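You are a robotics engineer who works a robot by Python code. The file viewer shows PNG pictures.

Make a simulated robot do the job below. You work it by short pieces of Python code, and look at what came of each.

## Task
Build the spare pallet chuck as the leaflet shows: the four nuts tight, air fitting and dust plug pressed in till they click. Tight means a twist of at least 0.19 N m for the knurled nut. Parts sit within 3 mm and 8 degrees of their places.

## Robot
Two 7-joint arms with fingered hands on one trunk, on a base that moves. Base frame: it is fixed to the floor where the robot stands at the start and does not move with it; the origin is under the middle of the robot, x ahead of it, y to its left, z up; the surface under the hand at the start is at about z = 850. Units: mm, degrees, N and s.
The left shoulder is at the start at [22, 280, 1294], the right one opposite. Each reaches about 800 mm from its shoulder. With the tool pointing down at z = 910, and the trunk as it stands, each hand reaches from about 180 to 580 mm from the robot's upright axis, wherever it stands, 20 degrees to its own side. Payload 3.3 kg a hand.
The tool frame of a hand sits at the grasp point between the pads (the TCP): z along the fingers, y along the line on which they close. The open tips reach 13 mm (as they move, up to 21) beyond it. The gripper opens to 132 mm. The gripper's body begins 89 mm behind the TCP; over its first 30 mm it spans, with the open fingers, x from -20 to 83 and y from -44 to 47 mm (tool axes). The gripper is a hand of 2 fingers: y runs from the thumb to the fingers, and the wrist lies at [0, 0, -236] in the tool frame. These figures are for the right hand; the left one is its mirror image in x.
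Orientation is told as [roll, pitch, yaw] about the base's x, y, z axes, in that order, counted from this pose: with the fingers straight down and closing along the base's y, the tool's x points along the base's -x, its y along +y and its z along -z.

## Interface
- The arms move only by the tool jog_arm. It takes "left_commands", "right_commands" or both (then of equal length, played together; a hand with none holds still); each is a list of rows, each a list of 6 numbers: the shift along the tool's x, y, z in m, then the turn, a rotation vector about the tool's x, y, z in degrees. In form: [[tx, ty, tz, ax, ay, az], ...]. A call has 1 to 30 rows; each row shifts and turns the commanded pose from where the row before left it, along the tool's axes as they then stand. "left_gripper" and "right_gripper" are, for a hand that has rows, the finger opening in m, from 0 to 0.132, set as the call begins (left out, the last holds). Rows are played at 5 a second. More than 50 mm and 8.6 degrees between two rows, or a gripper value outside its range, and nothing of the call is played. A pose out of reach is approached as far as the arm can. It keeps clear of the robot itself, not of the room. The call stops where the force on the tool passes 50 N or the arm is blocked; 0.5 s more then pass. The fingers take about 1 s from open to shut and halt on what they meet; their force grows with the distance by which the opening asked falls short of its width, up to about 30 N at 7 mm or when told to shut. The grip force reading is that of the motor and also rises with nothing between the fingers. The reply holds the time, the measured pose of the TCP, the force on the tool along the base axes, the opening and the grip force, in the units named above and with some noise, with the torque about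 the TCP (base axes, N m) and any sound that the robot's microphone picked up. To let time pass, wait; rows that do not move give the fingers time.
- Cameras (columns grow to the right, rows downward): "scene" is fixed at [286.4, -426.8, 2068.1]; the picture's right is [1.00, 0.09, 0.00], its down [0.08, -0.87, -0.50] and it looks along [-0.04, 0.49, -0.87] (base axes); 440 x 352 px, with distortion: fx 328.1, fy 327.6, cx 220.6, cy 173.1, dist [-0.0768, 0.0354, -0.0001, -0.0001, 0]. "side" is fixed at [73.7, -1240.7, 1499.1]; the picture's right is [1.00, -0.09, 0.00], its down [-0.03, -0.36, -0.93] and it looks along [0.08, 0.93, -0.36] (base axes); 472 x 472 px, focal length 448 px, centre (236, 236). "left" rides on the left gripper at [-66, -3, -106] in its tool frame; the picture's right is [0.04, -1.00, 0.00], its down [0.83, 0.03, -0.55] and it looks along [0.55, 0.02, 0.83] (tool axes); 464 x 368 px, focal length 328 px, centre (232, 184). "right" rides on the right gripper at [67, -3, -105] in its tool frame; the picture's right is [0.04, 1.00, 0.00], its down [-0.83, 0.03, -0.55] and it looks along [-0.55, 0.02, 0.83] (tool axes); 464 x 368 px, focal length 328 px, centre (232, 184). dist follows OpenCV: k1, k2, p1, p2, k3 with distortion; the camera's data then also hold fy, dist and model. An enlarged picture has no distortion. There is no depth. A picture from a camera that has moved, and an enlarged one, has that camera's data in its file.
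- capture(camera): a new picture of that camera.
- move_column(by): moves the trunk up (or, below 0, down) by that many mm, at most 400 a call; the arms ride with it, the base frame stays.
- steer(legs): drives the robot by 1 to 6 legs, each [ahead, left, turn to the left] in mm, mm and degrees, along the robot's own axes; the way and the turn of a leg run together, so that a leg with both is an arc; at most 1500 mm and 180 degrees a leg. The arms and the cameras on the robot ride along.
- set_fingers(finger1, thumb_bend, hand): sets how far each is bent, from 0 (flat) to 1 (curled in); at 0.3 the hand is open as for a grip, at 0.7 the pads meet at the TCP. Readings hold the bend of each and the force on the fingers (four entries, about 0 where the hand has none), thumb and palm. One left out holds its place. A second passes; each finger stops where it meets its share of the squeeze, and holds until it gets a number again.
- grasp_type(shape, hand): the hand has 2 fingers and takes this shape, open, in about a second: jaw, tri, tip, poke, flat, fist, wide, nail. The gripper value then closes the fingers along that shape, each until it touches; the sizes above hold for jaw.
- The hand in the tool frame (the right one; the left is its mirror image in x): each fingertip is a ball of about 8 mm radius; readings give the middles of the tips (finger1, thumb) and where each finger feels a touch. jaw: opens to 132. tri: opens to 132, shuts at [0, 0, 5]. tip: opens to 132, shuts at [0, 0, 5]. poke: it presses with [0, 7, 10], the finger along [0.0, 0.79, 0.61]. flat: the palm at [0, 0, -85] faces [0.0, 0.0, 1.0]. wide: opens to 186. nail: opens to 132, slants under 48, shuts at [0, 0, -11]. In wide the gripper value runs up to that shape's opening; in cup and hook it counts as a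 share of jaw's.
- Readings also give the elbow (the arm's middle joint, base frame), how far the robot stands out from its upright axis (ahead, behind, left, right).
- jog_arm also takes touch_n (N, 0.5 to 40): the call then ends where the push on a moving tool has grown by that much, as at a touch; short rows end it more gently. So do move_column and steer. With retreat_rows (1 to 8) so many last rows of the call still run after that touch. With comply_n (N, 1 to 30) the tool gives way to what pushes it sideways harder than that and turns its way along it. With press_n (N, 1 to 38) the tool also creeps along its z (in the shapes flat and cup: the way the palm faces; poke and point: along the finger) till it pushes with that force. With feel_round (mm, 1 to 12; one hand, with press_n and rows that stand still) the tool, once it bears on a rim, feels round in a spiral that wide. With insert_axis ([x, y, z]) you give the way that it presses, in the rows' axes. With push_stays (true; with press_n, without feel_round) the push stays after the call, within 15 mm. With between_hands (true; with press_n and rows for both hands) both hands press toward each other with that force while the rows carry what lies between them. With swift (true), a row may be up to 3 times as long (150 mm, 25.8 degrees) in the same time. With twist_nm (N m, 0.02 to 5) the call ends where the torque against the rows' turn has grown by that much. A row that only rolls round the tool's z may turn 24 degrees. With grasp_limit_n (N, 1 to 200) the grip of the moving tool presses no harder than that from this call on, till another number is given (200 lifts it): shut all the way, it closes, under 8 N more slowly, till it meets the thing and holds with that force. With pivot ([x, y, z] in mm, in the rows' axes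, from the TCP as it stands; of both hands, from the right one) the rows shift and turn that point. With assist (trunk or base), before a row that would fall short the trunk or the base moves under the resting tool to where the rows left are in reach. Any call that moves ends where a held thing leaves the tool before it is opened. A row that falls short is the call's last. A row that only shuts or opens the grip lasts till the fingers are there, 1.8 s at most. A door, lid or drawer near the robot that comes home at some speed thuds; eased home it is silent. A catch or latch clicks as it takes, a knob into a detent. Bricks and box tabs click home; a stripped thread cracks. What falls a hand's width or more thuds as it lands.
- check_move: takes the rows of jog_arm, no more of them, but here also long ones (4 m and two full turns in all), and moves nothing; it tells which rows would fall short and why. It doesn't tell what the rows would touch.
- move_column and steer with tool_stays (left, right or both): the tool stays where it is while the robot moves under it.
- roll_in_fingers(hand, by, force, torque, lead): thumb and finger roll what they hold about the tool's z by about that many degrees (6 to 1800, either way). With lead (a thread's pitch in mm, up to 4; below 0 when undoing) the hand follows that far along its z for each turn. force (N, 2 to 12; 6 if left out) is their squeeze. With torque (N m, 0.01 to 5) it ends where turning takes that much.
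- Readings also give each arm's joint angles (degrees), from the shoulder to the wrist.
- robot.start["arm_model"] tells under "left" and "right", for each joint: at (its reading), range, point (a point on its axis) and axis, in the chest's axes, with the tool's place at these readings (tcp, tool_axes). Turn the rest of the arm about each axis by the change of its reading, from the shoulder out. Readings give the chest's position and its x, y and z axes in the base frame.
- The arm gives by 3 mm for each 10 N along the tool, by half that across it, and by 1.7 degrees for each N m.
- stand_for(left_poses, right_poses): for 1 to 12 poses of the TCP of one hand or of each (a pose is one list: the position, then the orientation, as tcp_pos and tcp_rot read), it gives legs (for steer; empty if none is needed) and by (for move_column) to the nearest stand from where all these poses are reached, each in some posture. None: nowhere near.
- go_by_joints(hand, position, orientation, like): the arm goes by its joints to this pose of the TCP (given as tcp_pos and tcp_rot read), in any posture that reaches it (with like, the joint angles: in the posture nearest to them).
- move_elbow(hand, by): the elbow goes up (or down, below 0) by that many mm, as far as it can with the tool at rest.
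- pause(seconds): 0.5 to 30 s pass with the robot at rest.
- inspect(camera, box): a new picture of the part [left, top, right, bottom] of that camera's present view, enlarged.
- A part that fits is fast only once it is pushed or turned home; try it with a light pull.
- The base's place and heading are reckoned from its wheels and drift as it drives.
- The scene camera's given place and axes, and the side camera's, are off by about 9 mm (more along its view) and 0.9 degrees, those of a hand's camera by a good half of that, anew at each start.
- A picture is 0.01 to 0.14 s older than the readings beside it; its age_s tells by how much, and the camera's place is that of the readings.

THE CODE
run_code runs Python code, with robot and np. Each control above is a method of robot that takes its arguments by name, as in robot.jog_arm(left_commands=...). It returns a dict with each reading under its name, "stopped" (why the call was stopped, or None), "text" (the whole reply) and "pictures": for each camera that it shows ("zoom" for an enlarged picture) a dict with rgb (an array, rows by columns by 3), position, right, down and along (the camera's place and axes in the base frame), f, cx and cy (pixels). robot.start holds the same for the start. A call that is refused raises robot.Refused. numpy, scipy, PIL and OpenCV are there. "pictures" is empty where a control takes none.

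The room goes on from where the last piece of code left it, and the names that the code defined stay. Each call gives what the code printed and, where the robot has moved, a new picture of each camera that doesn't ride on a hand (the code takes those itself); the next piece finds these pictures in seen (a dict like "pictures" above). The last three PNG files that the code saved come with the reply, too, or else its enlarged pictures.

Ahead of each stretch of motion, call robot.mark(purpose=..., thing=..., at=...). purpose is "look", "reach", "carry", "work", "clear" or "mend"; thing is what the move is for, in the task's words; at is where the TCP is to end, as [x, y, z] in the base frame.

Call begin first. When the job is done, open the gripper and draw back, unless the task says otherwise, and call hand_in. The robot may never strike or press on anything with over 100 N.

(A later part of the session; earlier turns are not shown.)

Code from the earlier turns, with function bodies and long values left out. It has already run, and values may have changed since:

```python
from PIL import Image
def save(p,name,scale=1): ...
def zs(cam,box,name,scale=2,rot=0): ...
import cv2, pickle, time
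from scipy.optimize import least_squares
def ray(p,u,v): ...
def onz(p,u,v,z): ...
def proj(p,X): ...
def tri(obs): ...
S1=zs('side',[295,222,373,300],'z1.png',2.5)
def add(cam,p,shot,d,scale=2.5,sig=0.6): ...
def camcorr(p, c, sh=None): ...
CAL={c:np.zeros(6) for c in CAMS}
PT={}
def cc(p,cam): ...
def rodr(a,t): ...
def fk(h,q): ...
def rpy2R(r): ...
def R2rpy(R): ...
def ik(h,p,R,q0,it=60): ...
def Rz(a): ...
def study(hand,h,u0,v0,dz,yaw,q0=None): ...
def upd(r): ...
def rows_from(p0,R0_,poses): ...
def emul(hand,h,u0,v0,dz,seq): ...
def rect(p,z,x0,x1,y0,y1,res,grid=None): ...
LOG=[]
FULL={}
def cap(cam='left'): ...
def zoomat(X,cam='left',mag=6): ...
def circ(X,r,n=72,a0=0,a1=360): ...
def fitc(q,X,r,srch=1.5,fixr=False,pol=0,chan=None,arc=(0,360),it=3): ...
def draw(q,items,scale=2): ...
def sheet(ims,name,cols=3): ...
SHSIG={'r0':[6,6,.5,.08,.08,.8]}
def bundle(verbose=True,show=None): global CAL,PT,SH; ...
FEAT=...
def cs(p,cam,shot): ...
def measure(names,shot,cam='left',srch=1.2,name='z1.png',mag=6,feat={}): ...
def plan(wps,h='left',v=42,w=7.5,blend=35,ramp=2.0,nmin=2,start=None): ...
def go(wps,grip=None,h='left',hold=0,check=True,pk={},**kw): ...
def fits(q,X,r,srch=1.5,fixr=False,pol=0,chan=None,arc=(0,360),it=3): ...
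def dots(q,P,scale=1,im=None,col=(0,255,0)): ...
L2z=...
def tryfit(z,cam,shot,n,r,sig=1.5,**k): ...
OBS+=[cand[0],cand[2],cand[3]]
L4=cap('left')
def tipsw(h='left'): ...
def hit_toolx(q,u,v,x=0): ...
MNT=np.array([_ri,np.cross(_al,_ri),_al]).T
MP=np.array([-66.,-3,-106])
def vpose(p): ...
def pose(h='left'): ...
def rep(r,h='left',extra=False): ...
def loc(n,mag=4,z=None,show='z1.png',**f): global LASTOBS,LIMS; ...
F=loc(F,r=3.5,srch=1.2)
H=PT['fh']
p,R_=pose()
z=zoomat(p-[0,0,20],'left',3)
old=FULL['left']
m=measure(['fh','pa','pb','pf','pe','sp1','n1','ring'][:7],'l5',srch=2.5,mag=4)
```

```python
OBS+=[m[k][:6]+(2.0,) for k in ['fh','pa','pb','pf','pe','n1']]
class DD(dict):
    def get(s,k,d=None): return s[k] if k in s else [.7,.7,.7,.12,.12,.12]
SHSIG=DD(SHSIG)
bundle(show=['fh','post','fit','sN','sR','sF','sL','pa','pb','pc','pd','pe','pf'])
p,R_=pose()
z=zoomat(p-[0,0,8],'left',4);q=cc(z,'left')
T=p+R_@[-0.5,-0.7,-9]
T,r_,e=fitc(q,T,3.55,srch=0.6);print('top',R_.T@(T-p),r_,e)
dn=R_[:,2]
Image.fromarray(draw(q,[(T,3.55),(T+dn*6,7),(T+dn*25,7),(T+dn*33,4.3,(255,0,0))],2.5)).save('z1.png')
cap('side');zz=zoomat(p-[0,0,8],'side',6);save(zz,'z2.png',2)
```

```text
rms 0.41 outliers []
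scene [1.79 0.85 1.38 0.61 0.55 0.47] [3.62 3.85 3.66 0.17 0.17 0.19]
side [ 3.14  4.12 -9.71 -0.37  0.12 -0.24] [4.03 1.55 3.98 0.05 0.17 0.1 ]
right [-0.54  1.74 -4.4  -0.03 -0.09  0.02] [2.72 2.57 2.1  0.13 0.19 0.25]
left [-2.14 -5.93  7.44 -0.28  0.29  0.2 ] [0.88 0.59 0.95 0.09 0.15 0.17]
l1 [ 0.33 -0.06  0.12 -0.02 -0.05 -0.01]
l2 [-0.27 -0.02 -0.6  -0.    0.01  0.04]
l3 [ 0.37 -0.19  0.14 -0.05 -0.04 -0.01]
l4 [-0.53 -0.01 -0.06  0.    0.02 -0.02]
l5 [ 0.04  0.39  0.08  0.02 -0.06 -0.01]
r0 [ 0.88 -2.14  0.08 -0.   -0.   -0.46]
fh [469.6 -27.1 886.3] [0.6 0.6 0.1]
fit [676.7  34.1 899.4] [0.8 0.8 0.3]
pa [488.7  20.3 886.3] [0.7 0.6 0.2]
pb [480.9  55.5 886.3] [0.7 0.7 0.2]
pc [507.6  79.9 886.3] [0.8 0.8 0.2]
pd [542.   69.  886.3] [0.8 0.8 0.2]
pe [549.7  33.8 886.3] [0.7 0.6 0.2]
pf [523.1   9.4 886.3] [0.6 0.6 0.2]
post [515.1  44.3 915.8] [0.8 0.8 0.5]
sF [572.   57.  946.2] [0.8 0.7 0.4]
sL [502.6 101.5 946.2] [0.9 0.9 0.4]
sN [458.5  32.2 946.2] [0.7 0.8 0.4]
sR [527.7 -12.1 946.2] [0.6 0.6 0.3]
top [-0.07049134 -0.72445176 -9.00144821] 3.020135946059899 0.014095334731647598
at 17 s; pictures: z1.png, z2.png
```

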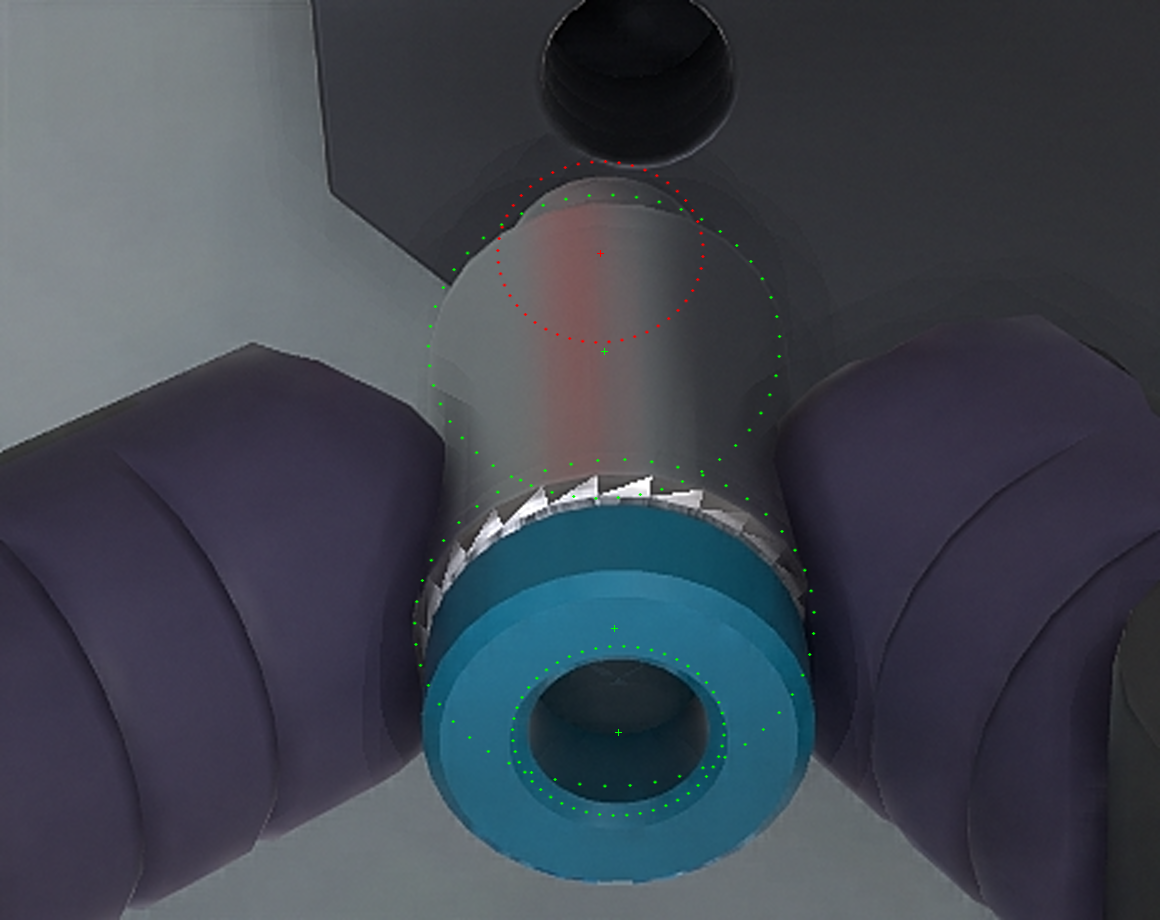

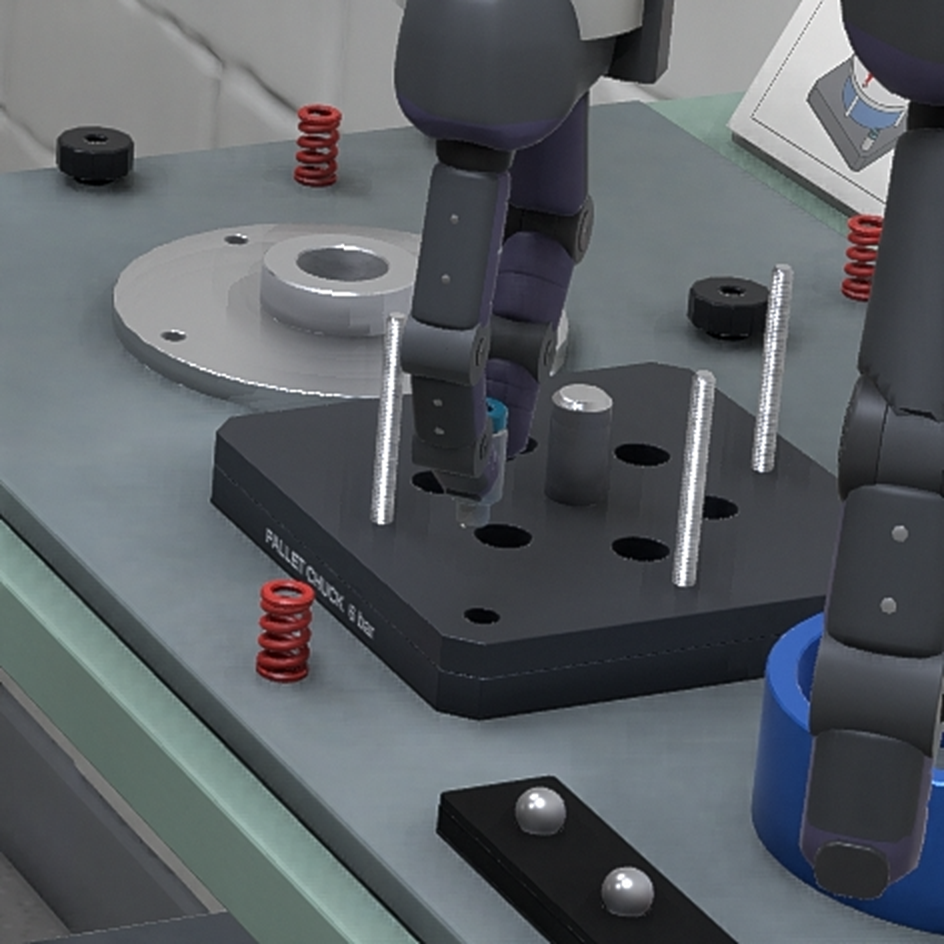

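```python
def reg(names,srch=2.5,mag=4,show='z1.png'):
    """true tool pose in the model's frame, from known features in the present picture"""
    obs=[];ims=[]
    for n in names:
        z=zoomat(PT[n],'left',mag)
        if z is None: continue
        f=dict(FEAT[n]);r=f.pop('r');f['srch']=f.get('srch',srch);q=cc(z,'left')
        X,r_,e=fitc(q,PT[n],r,**f)
        ok=e<0.1 and abs(r_-r)<0.07*r+0.15
        im=dots(q,np.vstack([circ(X,r_,40),X]),col=(0,255,0) if ok else (255,0,0));cv2.putText(im,n,(4,16),0,.6,(255,255,0),1);ims.append(im)
        if ok: obs.append((n,z,proj(q,X)))
    if show and ims: sheet(ims,show,3)
    def res(x): return np.concatenate([(proj(camcorr(z,CAL['left'],x),PT[n])-uv)/z['f']/0.0008 for n,z,uv in obs]+[x/np.array([1.5,1.5,1,.12,.12,.12])])
    s=least_squares(res,np.zeros(6),loss='soft_l1')
    global REG,REGOBS; REG=s.x; REGOBS=obs
    print('  reg',[o[0] for o in obs],s.x.round(2),'rms %.2f'%np.sqrt(np.mean(s.fun**2)))
    return vpose(camcorr(FULL['left'],np.zeros(6),s.x))
def plan_from(st): return dict(start=st)
FEAT['pa']['r']=FEAT['pb']['r']=FEAT['pc']['r']=FEAT['pd']['r']=FEAT['pe']['r']=FEAT['pf']['r']=7.7
st=reg(['fh','pa','pb','pf','pe'])
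tip=np.array([0.4,-1.0,24.0]);Rt=rpy2R([0,0,147.6])
tgt=PT['fh']+[0,0,3.5]-Rt@tip;print(tgt,st[0])
r=go([(tgt,147.6)],pk=dict(start=st,v=8),grasp_limit_n=30,hold=1)
st=reg(['pa','pb','pf','pe']);print('spigot - hole',st[0]+st[1]@tip-PT['fh'])
p,R_=pose();z=zoomat(p-[0,0,8],'left',4);q=camcorr(z,CAL['left'],REG);T=st[0]+st[1]@[0.3,-0.7,-9]
Image.fromarray(draw(q,[(T,3.55),(PT['fh'],4.7,(255,0,0))],2.5)).save('z2.png')
cap('side');zz=zoomat(p-[0,0,8],'side',6);save(zz,'z3.png',2)
```

```text
reg ['fh', 'pa', 'pb', 'pf', 'pe'] [ 0.14  0.44 -0.    0.03 -0.04 -0.04] rms 0.23
[468.71785565 -27.69701583 913.8027602 ] [464.83760612 -27.72015939 934.86620298]
t 18.4 stop None | cam-tcp [470.9 -26.  912. ] [ -0.1   0.3 147.9] read [473.0, -26.7, 914.5] | F [0.4, 0.4, -0.2] T [-0.02, -0.01, -0.02] | w 11.2 gf 13.5 tips [[0.1, 11.8, 4.8], [-1.0, -13.2, 4.8]] ff [12.0, 0.1, 0.0, 0.0, 12.2, 0.0]
   >> left_touch: [[-1.2, 7.1, 4.9], [-1.1, -7.1, 4.2]]
   rows 6 err [ 2.2  1.7 -1.8] q [99.9, 69.3, -124.8, 131.2, -67.8, -14.7, 53.9]
  reg ['pa', 'pb', 'pf', 'pe'] [-0.03 -1.19  1.06  0.01 -0.02 -0.07] rms 0.41
spigot - hole [2.25369684 0.44710781 2.77882256]
at 18 s; pictures: scene, side, z1.png, z2.png, z3.png
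```

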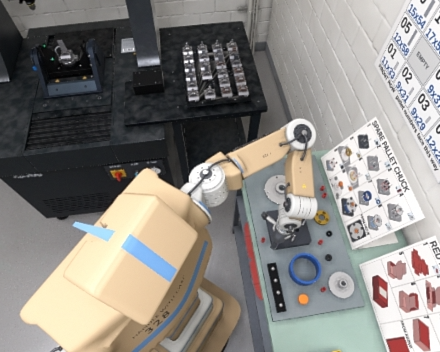

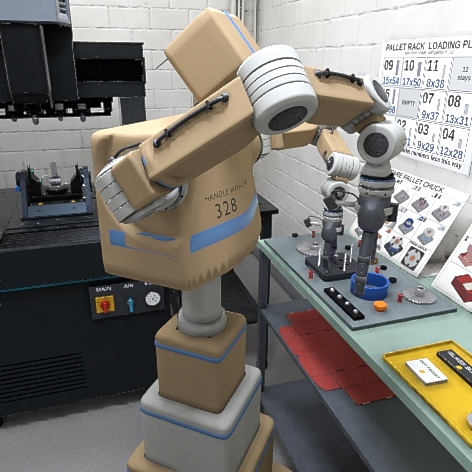

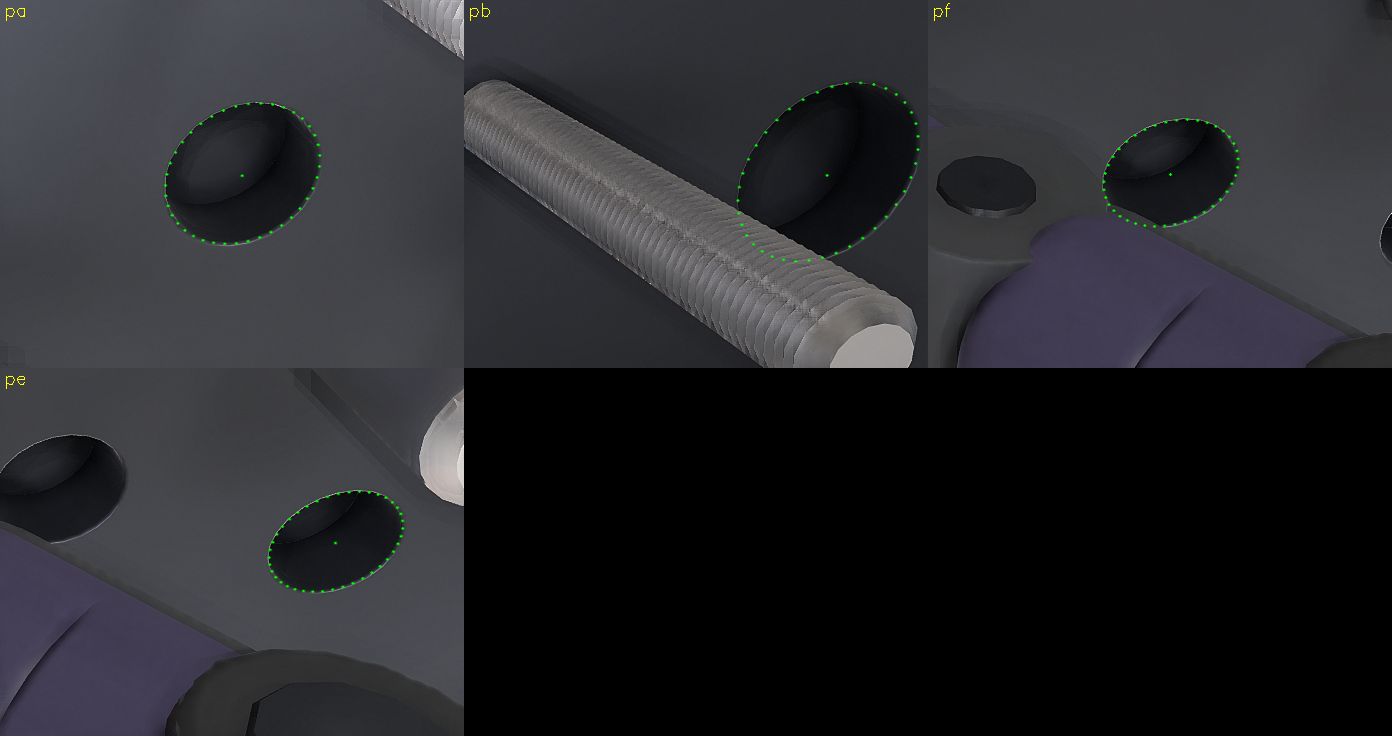

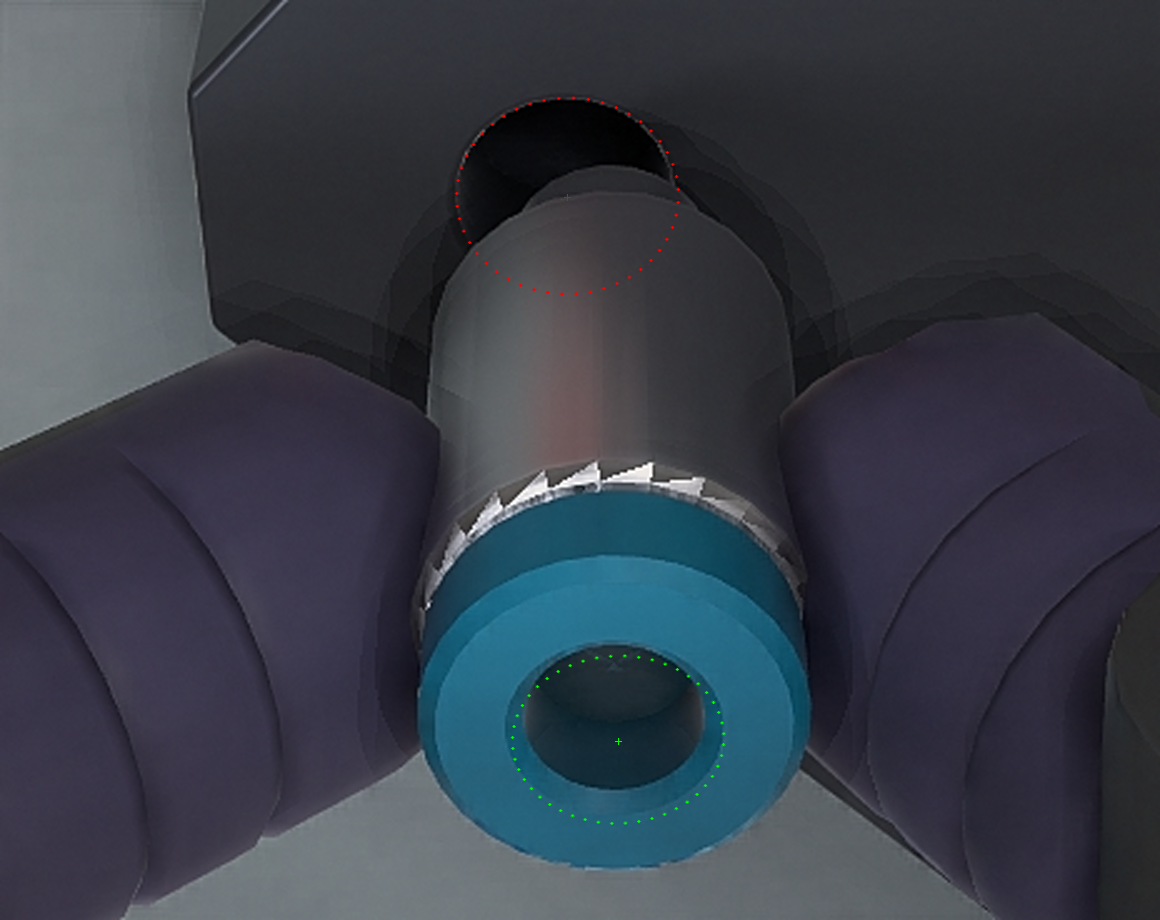

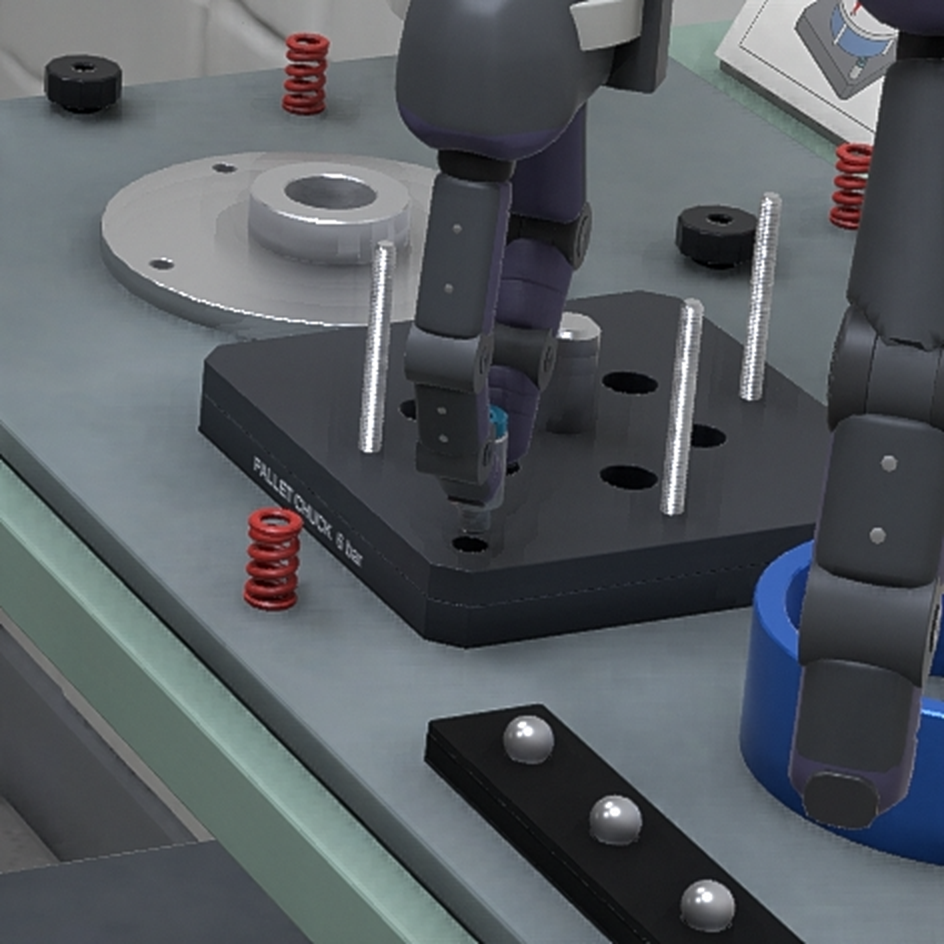

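```python
for t in LOG:
    d=dict(l.split(': ',1) for l in t.split('\n') if ': ' in l); print(d['t'],d['left_tcp_pos'],d['left_tcp_rot'],d['right_tcp_pos'],d['chest position'],d['chest axes'][-26:],d['robot x, y, heading'])
tip=np.array([0.2,-0.9,24.0])
def nudge(d,n=2,hold=1,**kw):
    p,R_=pose(); rows=[list(np.r_[R_.T@np.array(d,float)/1000/n,0,0,0])]*n+[[0.]*6]*hold
    return rep(robot.jog_arm(left_commands=[[float(x) for x in r_] for r_ in rows],**kw))
d=PT['fh']+[0,0,1.5]-(st[0]+st[1]@tip);print(d)
r=nudge(d)
st=reg(['pa','pb','pf','pe']);print('spigot - hole',st[0]+st[1]@tip-PT['fh'])
p,R_=pose();z=zoomat(p-[0,0,8],'left',4);q=camcorr(z,CAL['left'],REG)
Image.fromarray(draw(q,[(st[0]+st[1]@tip,4.2),(PT['fh'],4.7,(255,0,0))],2.5)).save('z2.png')
cap('side');zz=zoomat(p-[0,0,20],'side',12);save(zz,'z3.png',2)
```

```text
3.8 [567.1, -208.4, 1196.6] [-0.1, 0.2, -28.2] [382.4, -527.7, 1136.4] [84.6, -257.3, 1292.6] [0.0106, -0.0051, 0.9999]] [77.9, -254.2, -28.1]
7.7 [609.1, -68.6, 1072.9] [0.1, -0.3, 45.0] [381.2, -526.3, 1135.9] [82.5, -255.2, 1293.8] [0.0105, -0.0039, 0.9999]] [77.8, -253.9, -28.1]
10.0 [675.7, 33.0, 973.5] [0.0, -0.1, 100.2] [381.2, -526.4, 1135.8] [85.0, -254.4, 1293.5] [0.0106, -0.0035, 0.9999]] [77.8, -253.9, -28.1]
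11.8 [675.2, 35.8, 891.6] [0.3, 0.6, 100.0] [381.3, -526.4, 1135.9] [83.0, -254.5, 1293.6] [0.0108, -0.0036, 0.9999]] [77.8, -253.9, -28.1]
12.3 [675.3, 35.7, 891.6] [0.3, 0.6, 100.0] [381.4, -526.3, 1135.8] [83.0, -254.4, 1293.5] [0.0109, -0.0036, 0.9999]] [77.8, -253.9, -28.1]
12.8 [677.0, 32.6, 890.2] [-0.3, 0.1, 100.0] [381.4, -526.4, 1135.8] [83.1, -254.5, 1293.5] [0.0109, -0.0036, 0.9999]] [77.8, -253.9, -28.1]
14.1 [677.5, 35.3, 890.5] [-0.3, 0.1, 100.0] [381.4, -526.3, 1135.9] [83.0, -254.4, 1293.5] [0.0108, -0.0036, 0.9999]] [77.8, -253.9, -28.1]
17.2 [467.6, -26.8, 935.0] [-0.4, -0.3, 147.3] [381.4, -526.6, 1135.8] [82.8, -254.9, 1295.0] [0.0099, -0.0035, 0.9999]] [77.7, -253.9, -28.1]
18.4 [473.0, -26.7, 914.5] [-0.2, 0.3, 147.7] [381.4, -526.5, 1135.7] [82.9, -254.8, 1295.0] , [0.01, -0.0035, 0.9999]] [77.8, -253.9, -28.1]
[-2.03115493 -0.46887634 -1.27771483]
t 19.2 stop None | cam-tcp [469.1 -25.9 910.9] [ -0.1   0.3 148. ] read [470.6, -25.9, 912.0] | F [0.2, 0.9, -0.4] T [0.0, -0.01, 0.02] | w 11.2 gf 13.7 tips [[0.1, 11.8, 4.8], [-1.0, -13.2, 4.8]] ff [11.9, 0.0, 0.0, 0.1, 12.0, 0.0]
   >> left_touch: [[-0.1, 7.5, 5.1], [-1.1, -7.0, 4.8]]
  reg ['pa', 'pb', 'pf', 'pe'] [-0.59 -0.85 -0.26  0.01  0.03 -0.1 ] rms 0.36
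spigot - hole [-0.45603301  0.82234979  0.28609924]
at 19 s; pictures: scene, side, z1.png, z2.png, z3.png
```

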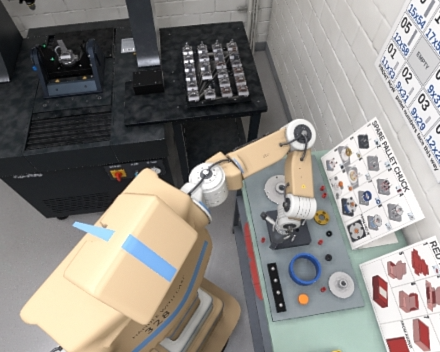

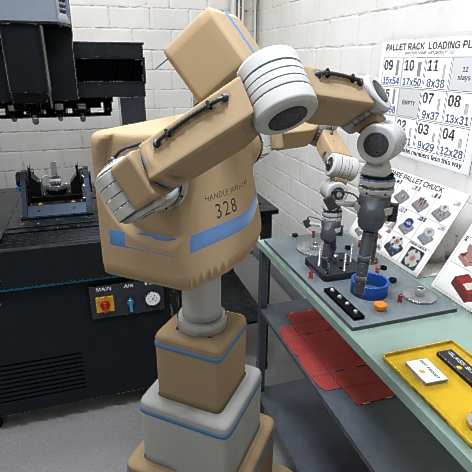

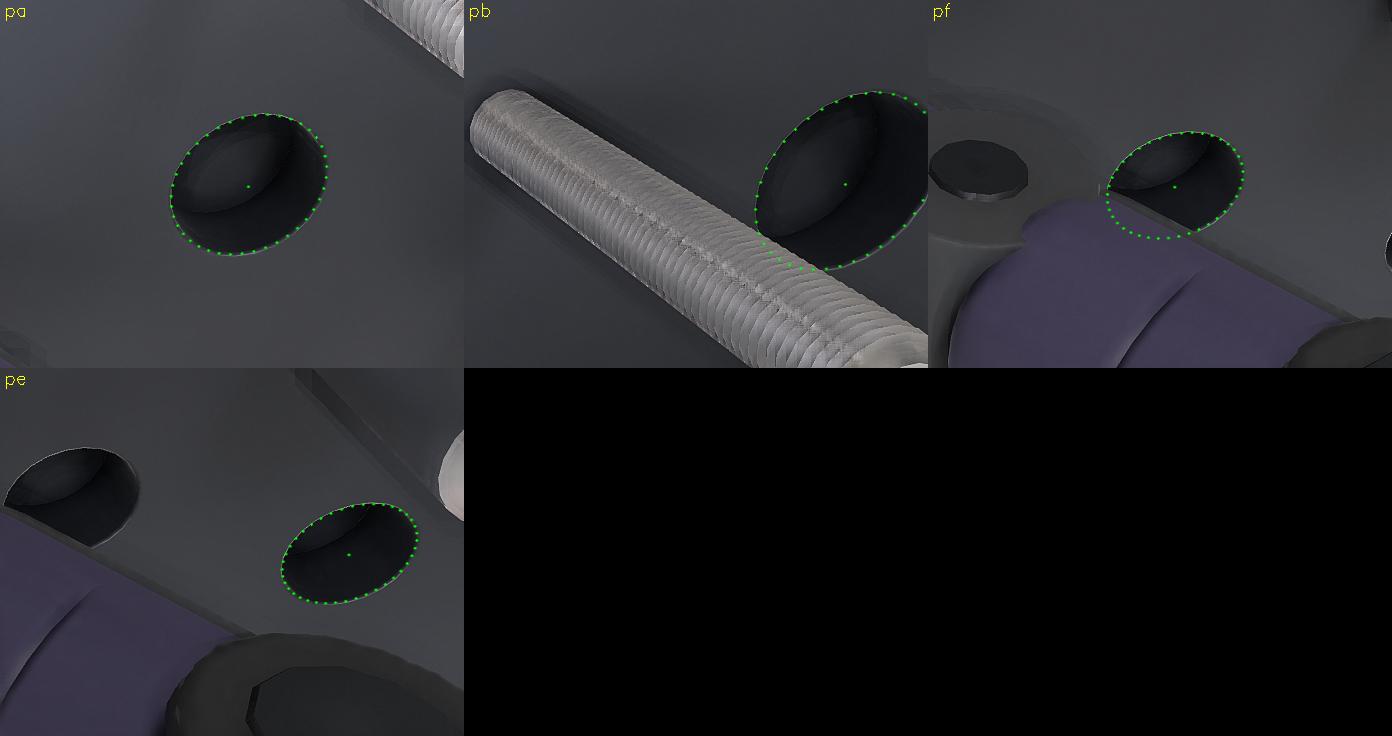

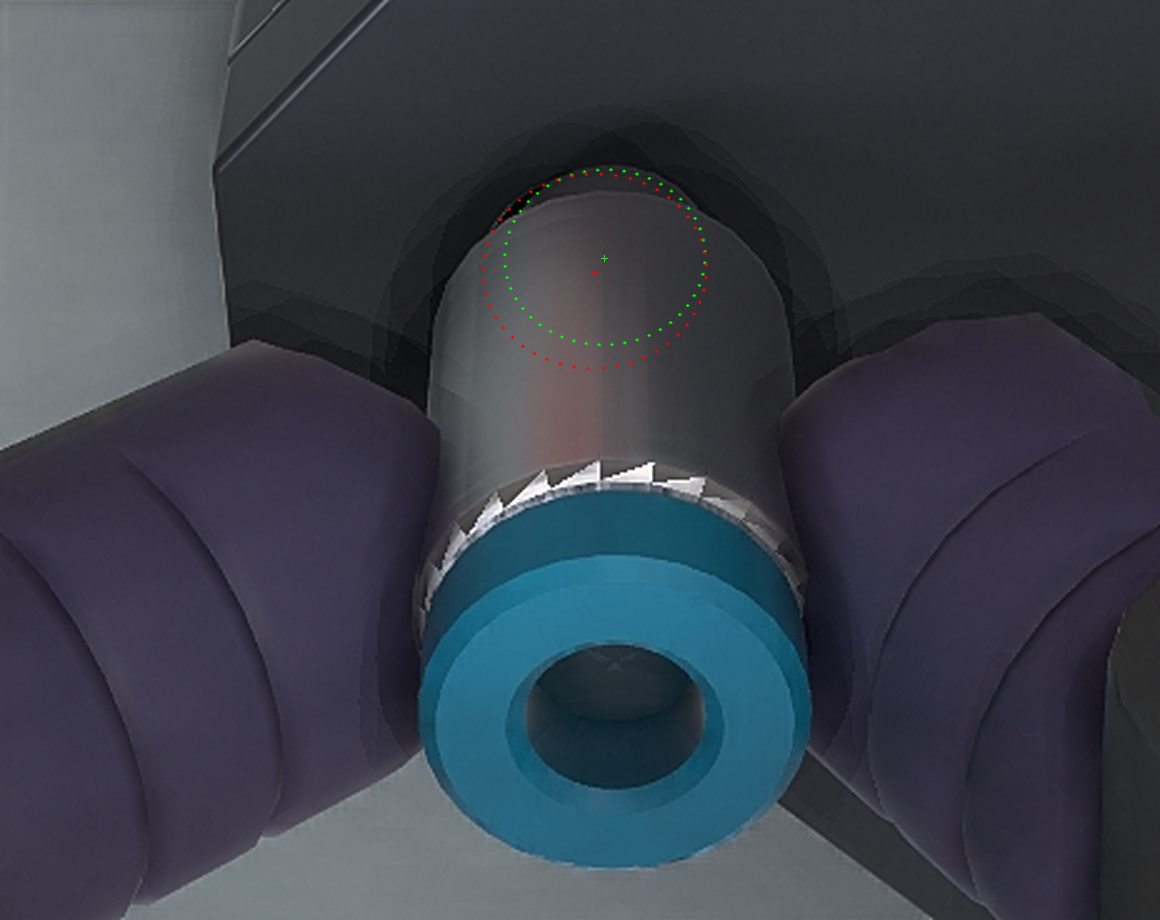

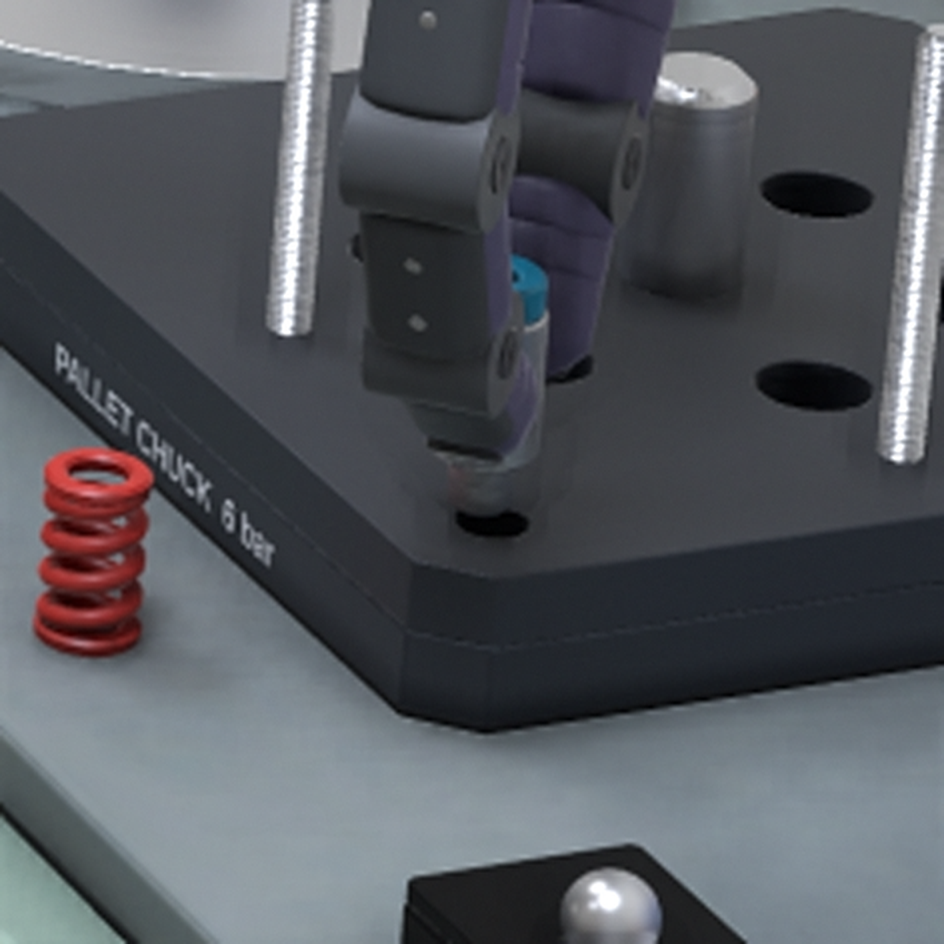

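```python
robot.mark(purpose='work',thing='air fitting',at=[469,-27,901])
rows=[[0.0008,0.0004,0.001,0,0,0],[0.0003,0.0001,0.001,0,0,0]]+[[0,0,0.0015,0,0,0]]*6
r=rep(robot.jog_arm(left_commands=rows,touch_n=5))
st=reg(['pa','pb','pe']);print('spigot - hole',st[0]+st[1]@tip-PT['fh'])
p,R_=pose();z=zoomat(p-[0,0,8],'left',4);q=camcorr(z,CAL['left'],REG)
Image.fromarray(draw(q,[(PT['fh'],4.7,(255,0,0))],2)).save('z2.png')
cap('side');zz=zoomat(p-[0,0,20],'side',12);save(zz,'z3.png',2)
```

```text
t 21.5 stop stopped in row 8 (left hand): the force on the tool changed by as much as was asked; the commanded pose now lies on the row's line, as far along as the tool got | cam-tcp [470.2 -27.7 900.9] [ -0.    0.4 147.8] read [471.4, -26.6, 902.5] | F [2.4, -0.2, -0.8] T [-0.04, 0.01, -0.01] | w 11.4 gf 19.4 tips [[0.0, 11.1, 5.2], [-1.0, -13.2, 4.8]] ff [16.5, 0.0, 0.1, 0.0, 17.4, 0.0]
   >> left_touch: [[-0.4, 7.1, 5.2], [-0.8, -6.4, 4.1]]
   >> heard: snap
   >> stopped in row 8 (left hand): the force on the tool changed by as much as was asked; the commanded pose now lies on the row's line, as far along as the tool got
  reg ['pa', 'pe'] [-0.12 -0.75  0.33 -0.   -0.02 -0.01] rms 0.21
spigot - hole [ 1.28965179 -0.81404768 -9.08320053]
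at 22 s; pictures: scene, side, z1.png, z2.png, z3.png
```

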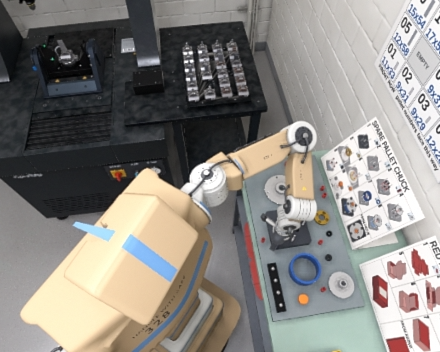

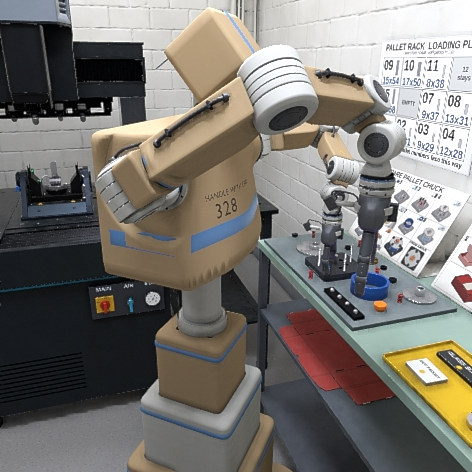

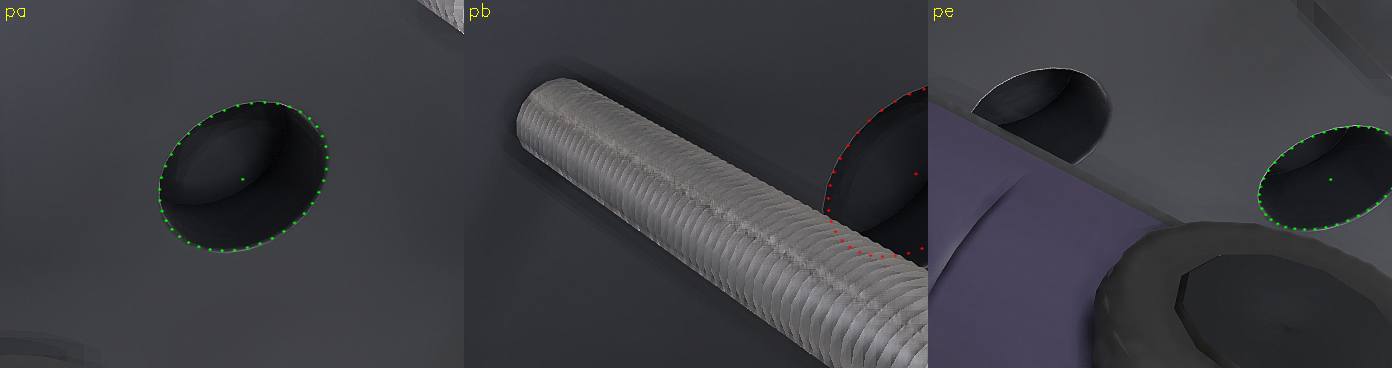

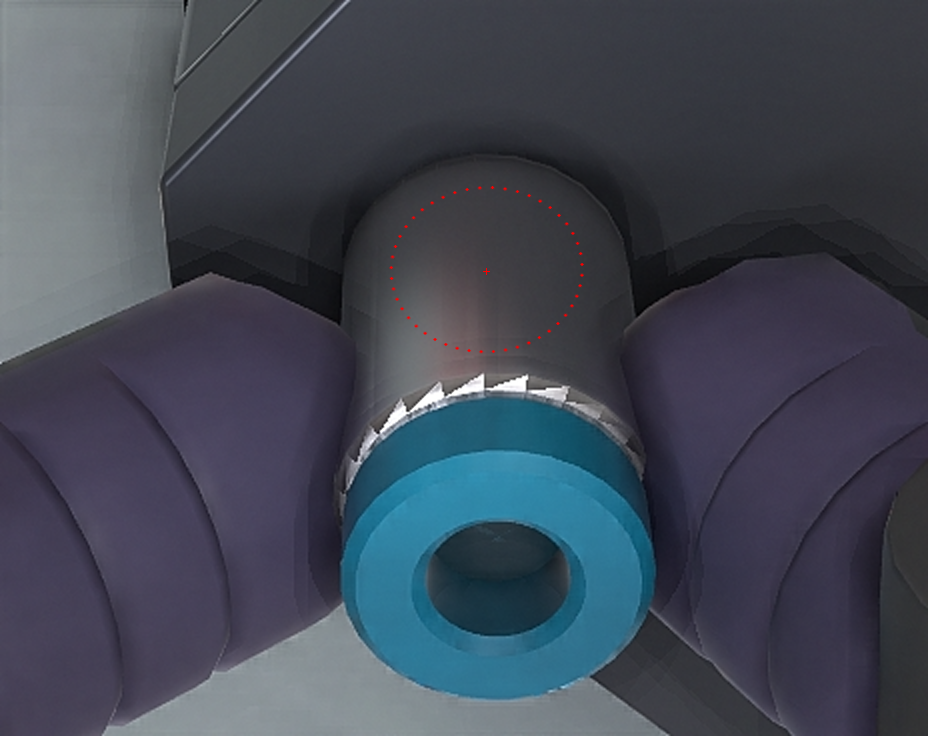

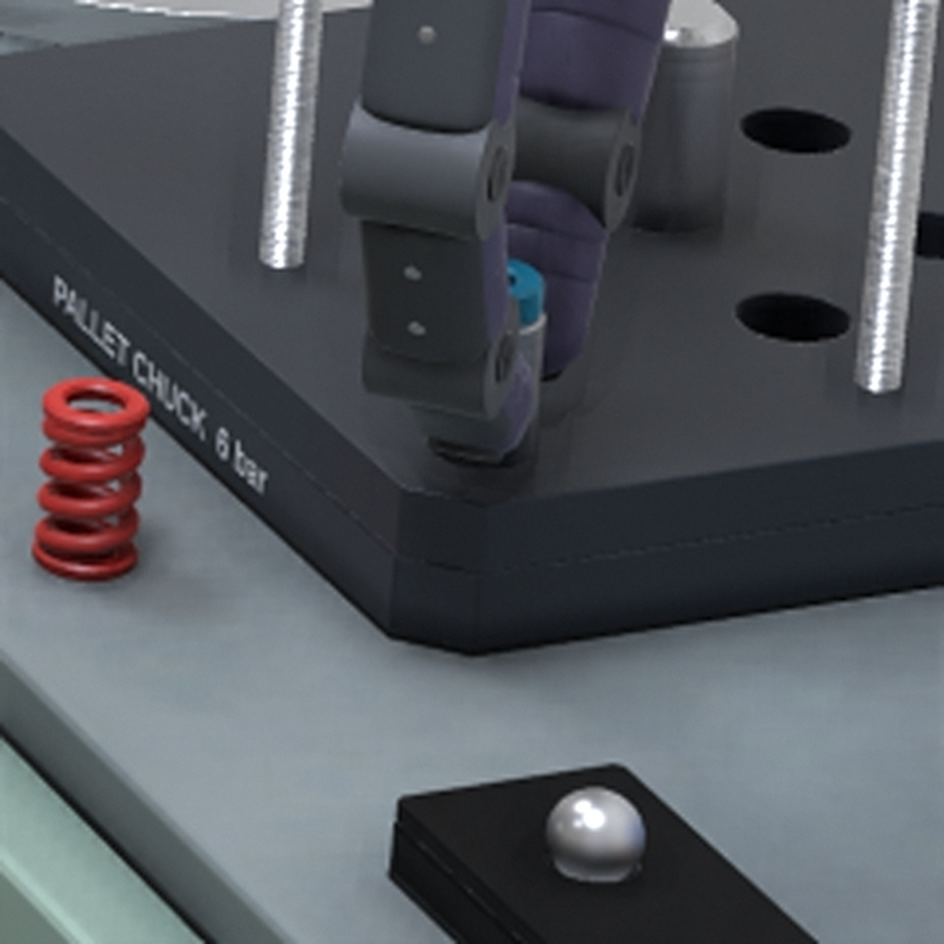

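```python
r=rep(robot.jog_arm(left_commands=[[0,0,0.001,0,0,0]]*4,touch_n=8))
r=rep(robot.jog_arm(left_commands=[[0,0,-0.001,0,0,0]]*7,touch_n=float(np.clip(r['left_contact_force'][2],0,10))+4))
st=reg(['pa','pe'],show=None);print(st[0])
p,R_=pose();z=zoomat(p-[0,0,8],'left',4);q=camcorr(z,CAL['left'],REG)
Image.fromarray(draw(q,[(PT['fh'],7,(255,0,0)),(PT['fh']+[0,0,24],3.55,(255,0,0))],2)).save('z2.png')
```

```text
t 23.1 stop stopped in row 4 (left hand): the force on the tool changed by as much as was asked; the commanded pose now lies on the row's line, as far along as the tool got | cam-tcp [470.4 -27.9 900.3] [ -0.    0.4 147.9] read [471.6, -26.8, 902.0] | F [2.8, 0.5, 0.9] T [-0.02, -0.04, 0.02] | w 11.5 gf 30.1 tips [[-0.1, 11.0, 4.1], [-0.2, -12.5, 2.1]] ff [27.5, 0.0, 0.0, 0.0, 28.9, 0.1]
   >> left_touch: [[-0.6, 7.3, 4.4], [-1.7, -6.6, 3.1]]
   >> stopped in row 4 (left hand): the force on the tool changed by as much as was asked; the commanded pose now lies on the row's line, as far along as the tool got
t 24.4 stop stopped in row 4 (left hand): the force on the tool changed by as much as was asked; the commanded pose now lies on the row's line, as far along as the tool got | cam-tcp [470.3 -27.9 900.5] [ -0.    0.4 147.8] read [471.6, -26.8, 902.1] | F [3.0, 1.0, -2.4] T [-0.04, 0.01, 0.02] | w 11.5 gf 30.2 tips [[-0.1, 11.0, 4.1], [-0.2, -12.5, 2.1]] ff [27.4, 0.1, 0.0, 0.1, 28.6, 0.0]
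   >> left_touch: [[-1.2, 5.7, 4.3], [-1.0, -7.4, 2.8]]
   >> stopped in row 4 (left hand): the force on the tool changed by as much as was asked; the commanded pose now lies on the row's line, as far along as the tool got
  reg ['pa', 'pe'] [-0.04 -0.72  0.38 -0.   -0.02 -0.01] rms 0.21
[470.30853536 -28.66337278 900.85797272]
at 24 s; pictures: scene, side, z2.png
```

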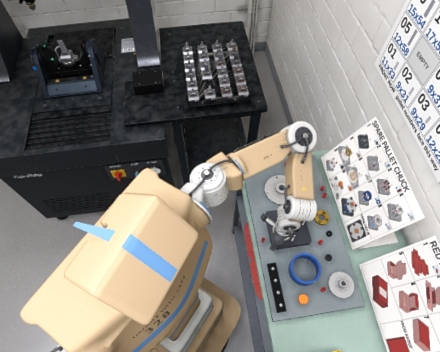

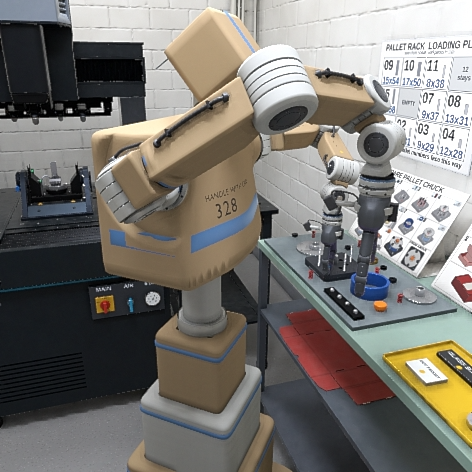

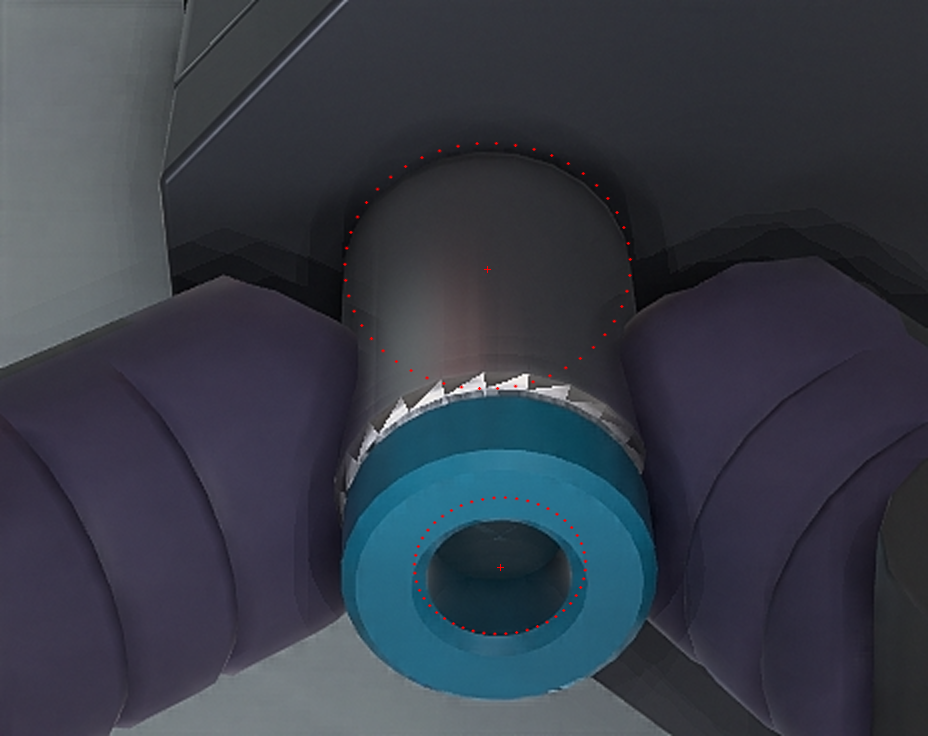

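```python
def tq(p):
    """picture with its camera placed in the tool frame"""
    q=dict(p);q['position']=MP;q['right'],q['down'],q['along']=MNT.T;return cc(q,'left')
def hitx(p,u,v,x=0):
    o,d=ray(tq(p),u,v);return o+d*(x-o[0])/d[0]
for x in(-10,-12): print([hitx(L4,u/2,v/2,x).round(1) for u,v in[(226,396),(50,566),(694,393),(925,520)]])
print([hitx(L4,u/2,v/2,-10).round(1) for u,v in[(173,412),(281,412),(633,400),(755,400),(138,555)]])
z=m['pa'][1];q=cs(z,'left','l5')
Image.fromarray(draw(q,[(PT['pa'],7.7),(PT['pa']-[0,0,8],7.7,(255,0,0)),(PT['pa']-[0,0,10],7.7,(0,255,255))],2)).save('z1.png')
q=cs(L2z['sp3'],'left','l2');S=PT['sp3']
Image.fromarray(draw(q,[(S,6.5),(S-[0,0,23.5],7,(255,255,0))],2)).save('z2.png')
q=cc(S1,'side');S=PT['sp1']
Image.fromarray(draw(q,[(S,6.5),(S-[0,0,23.5],7,(255,255,0)),(PT['post']-[0,0,29.5],8),(PT['sN']-[0,0,60],3)],2.5)).save('z3.png')
print({k:PT[k].round(1).tolist() for k in PT})
```

```text
[array([-10. ,  36.8, -16.5]), array([-10. ,  47.2, -47.8]), array([-10. , -32.3, -20.3]), array([-10. , -50.4, -45.6])]
[array([-12. ,  35.4, -19.3]), array([-12. ,  45.5, -49.5]), array([-12. , -31.2, -23. ]), array([-12. , -48.6, -47.4])]
[array([-10. ,  43.5, -20. ]), array([-10. ,  27.4, -21.1]), array([-10. , -23.3, -21.4]), array([-10. , -40.2, -22.5]), array([-10. ,  37.8, -46.7])]
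{'b1': [459.1, -118.7, 878.5], 'b2': [468.3, -159.8, 878.5], 'b3': [477.3, -200.8, 878.5], 'b4': [486.4, -242.0, 878.5], 'cg1': [642.9, 80.3, 873.6], 'cg2': [633.4, 109.0, 873.6], 'cg3': [662.5, 118.4, 873.6], 'cg4': [671.9, 89.7, 873.6], 'cv1': [512.7, 157.6, 872.2], 'cv2': [549.6, 231.1, 872.3], 'fh': [469.6, -27.1, 886.3], 'fit': [676.7, 34.1, 899.4], 'n1': [666.2, -61.9, 878.4], 'n2': [611.2, 201.0, 878.4], 'n3': [574.5, 365.3, 878.4], 'n4': [447.3, 341.7, 878.4], 'pa': [488.7, 20.3, 886.3], 'pb': [480.9, 55.5, 886.3], 'pc': [507.6, 79.9, 886.3], 'pd': [542.0, 69.0, 886.3], 'pe': [549.7, 33.8, 886.3], 'pf': [523.1, 9.4, 886.3], 'pis': [705.5, -157.3, 894.5], 'plug': [564.6, -217.5, 882.9], 'post': [515.1, 44.3, 915.8], 'sF': [572.0, 57.0, 946.2], 'sL': [502.6, 101.5, 946.2], 'sN': [458.5, 32.2, 946.2], 'sR': [527.7, -12.1, 946.2], 'sp1': [421.9, -11.8, 888.0], 'sp2': [638.6, -5.2, 888.0], 'sp3': [637.4, -179.5, 888.0], 'sp4': [668.9, 195.2, 888.0], 'sp5': [663.1, 227.7, 888.0], 'sp6': [517.8, 335.2, 888.0], 'cv3': [475.7, 268.7, 872.2], 'cv4': [438.9, 194.1, 872.2], 'cvh': [494.2, 212.2, 886.5], 'ring': [571.8, -114.5, 904.3]}
at 24 s; pictures: z1.png, z2.png, z3.png
```

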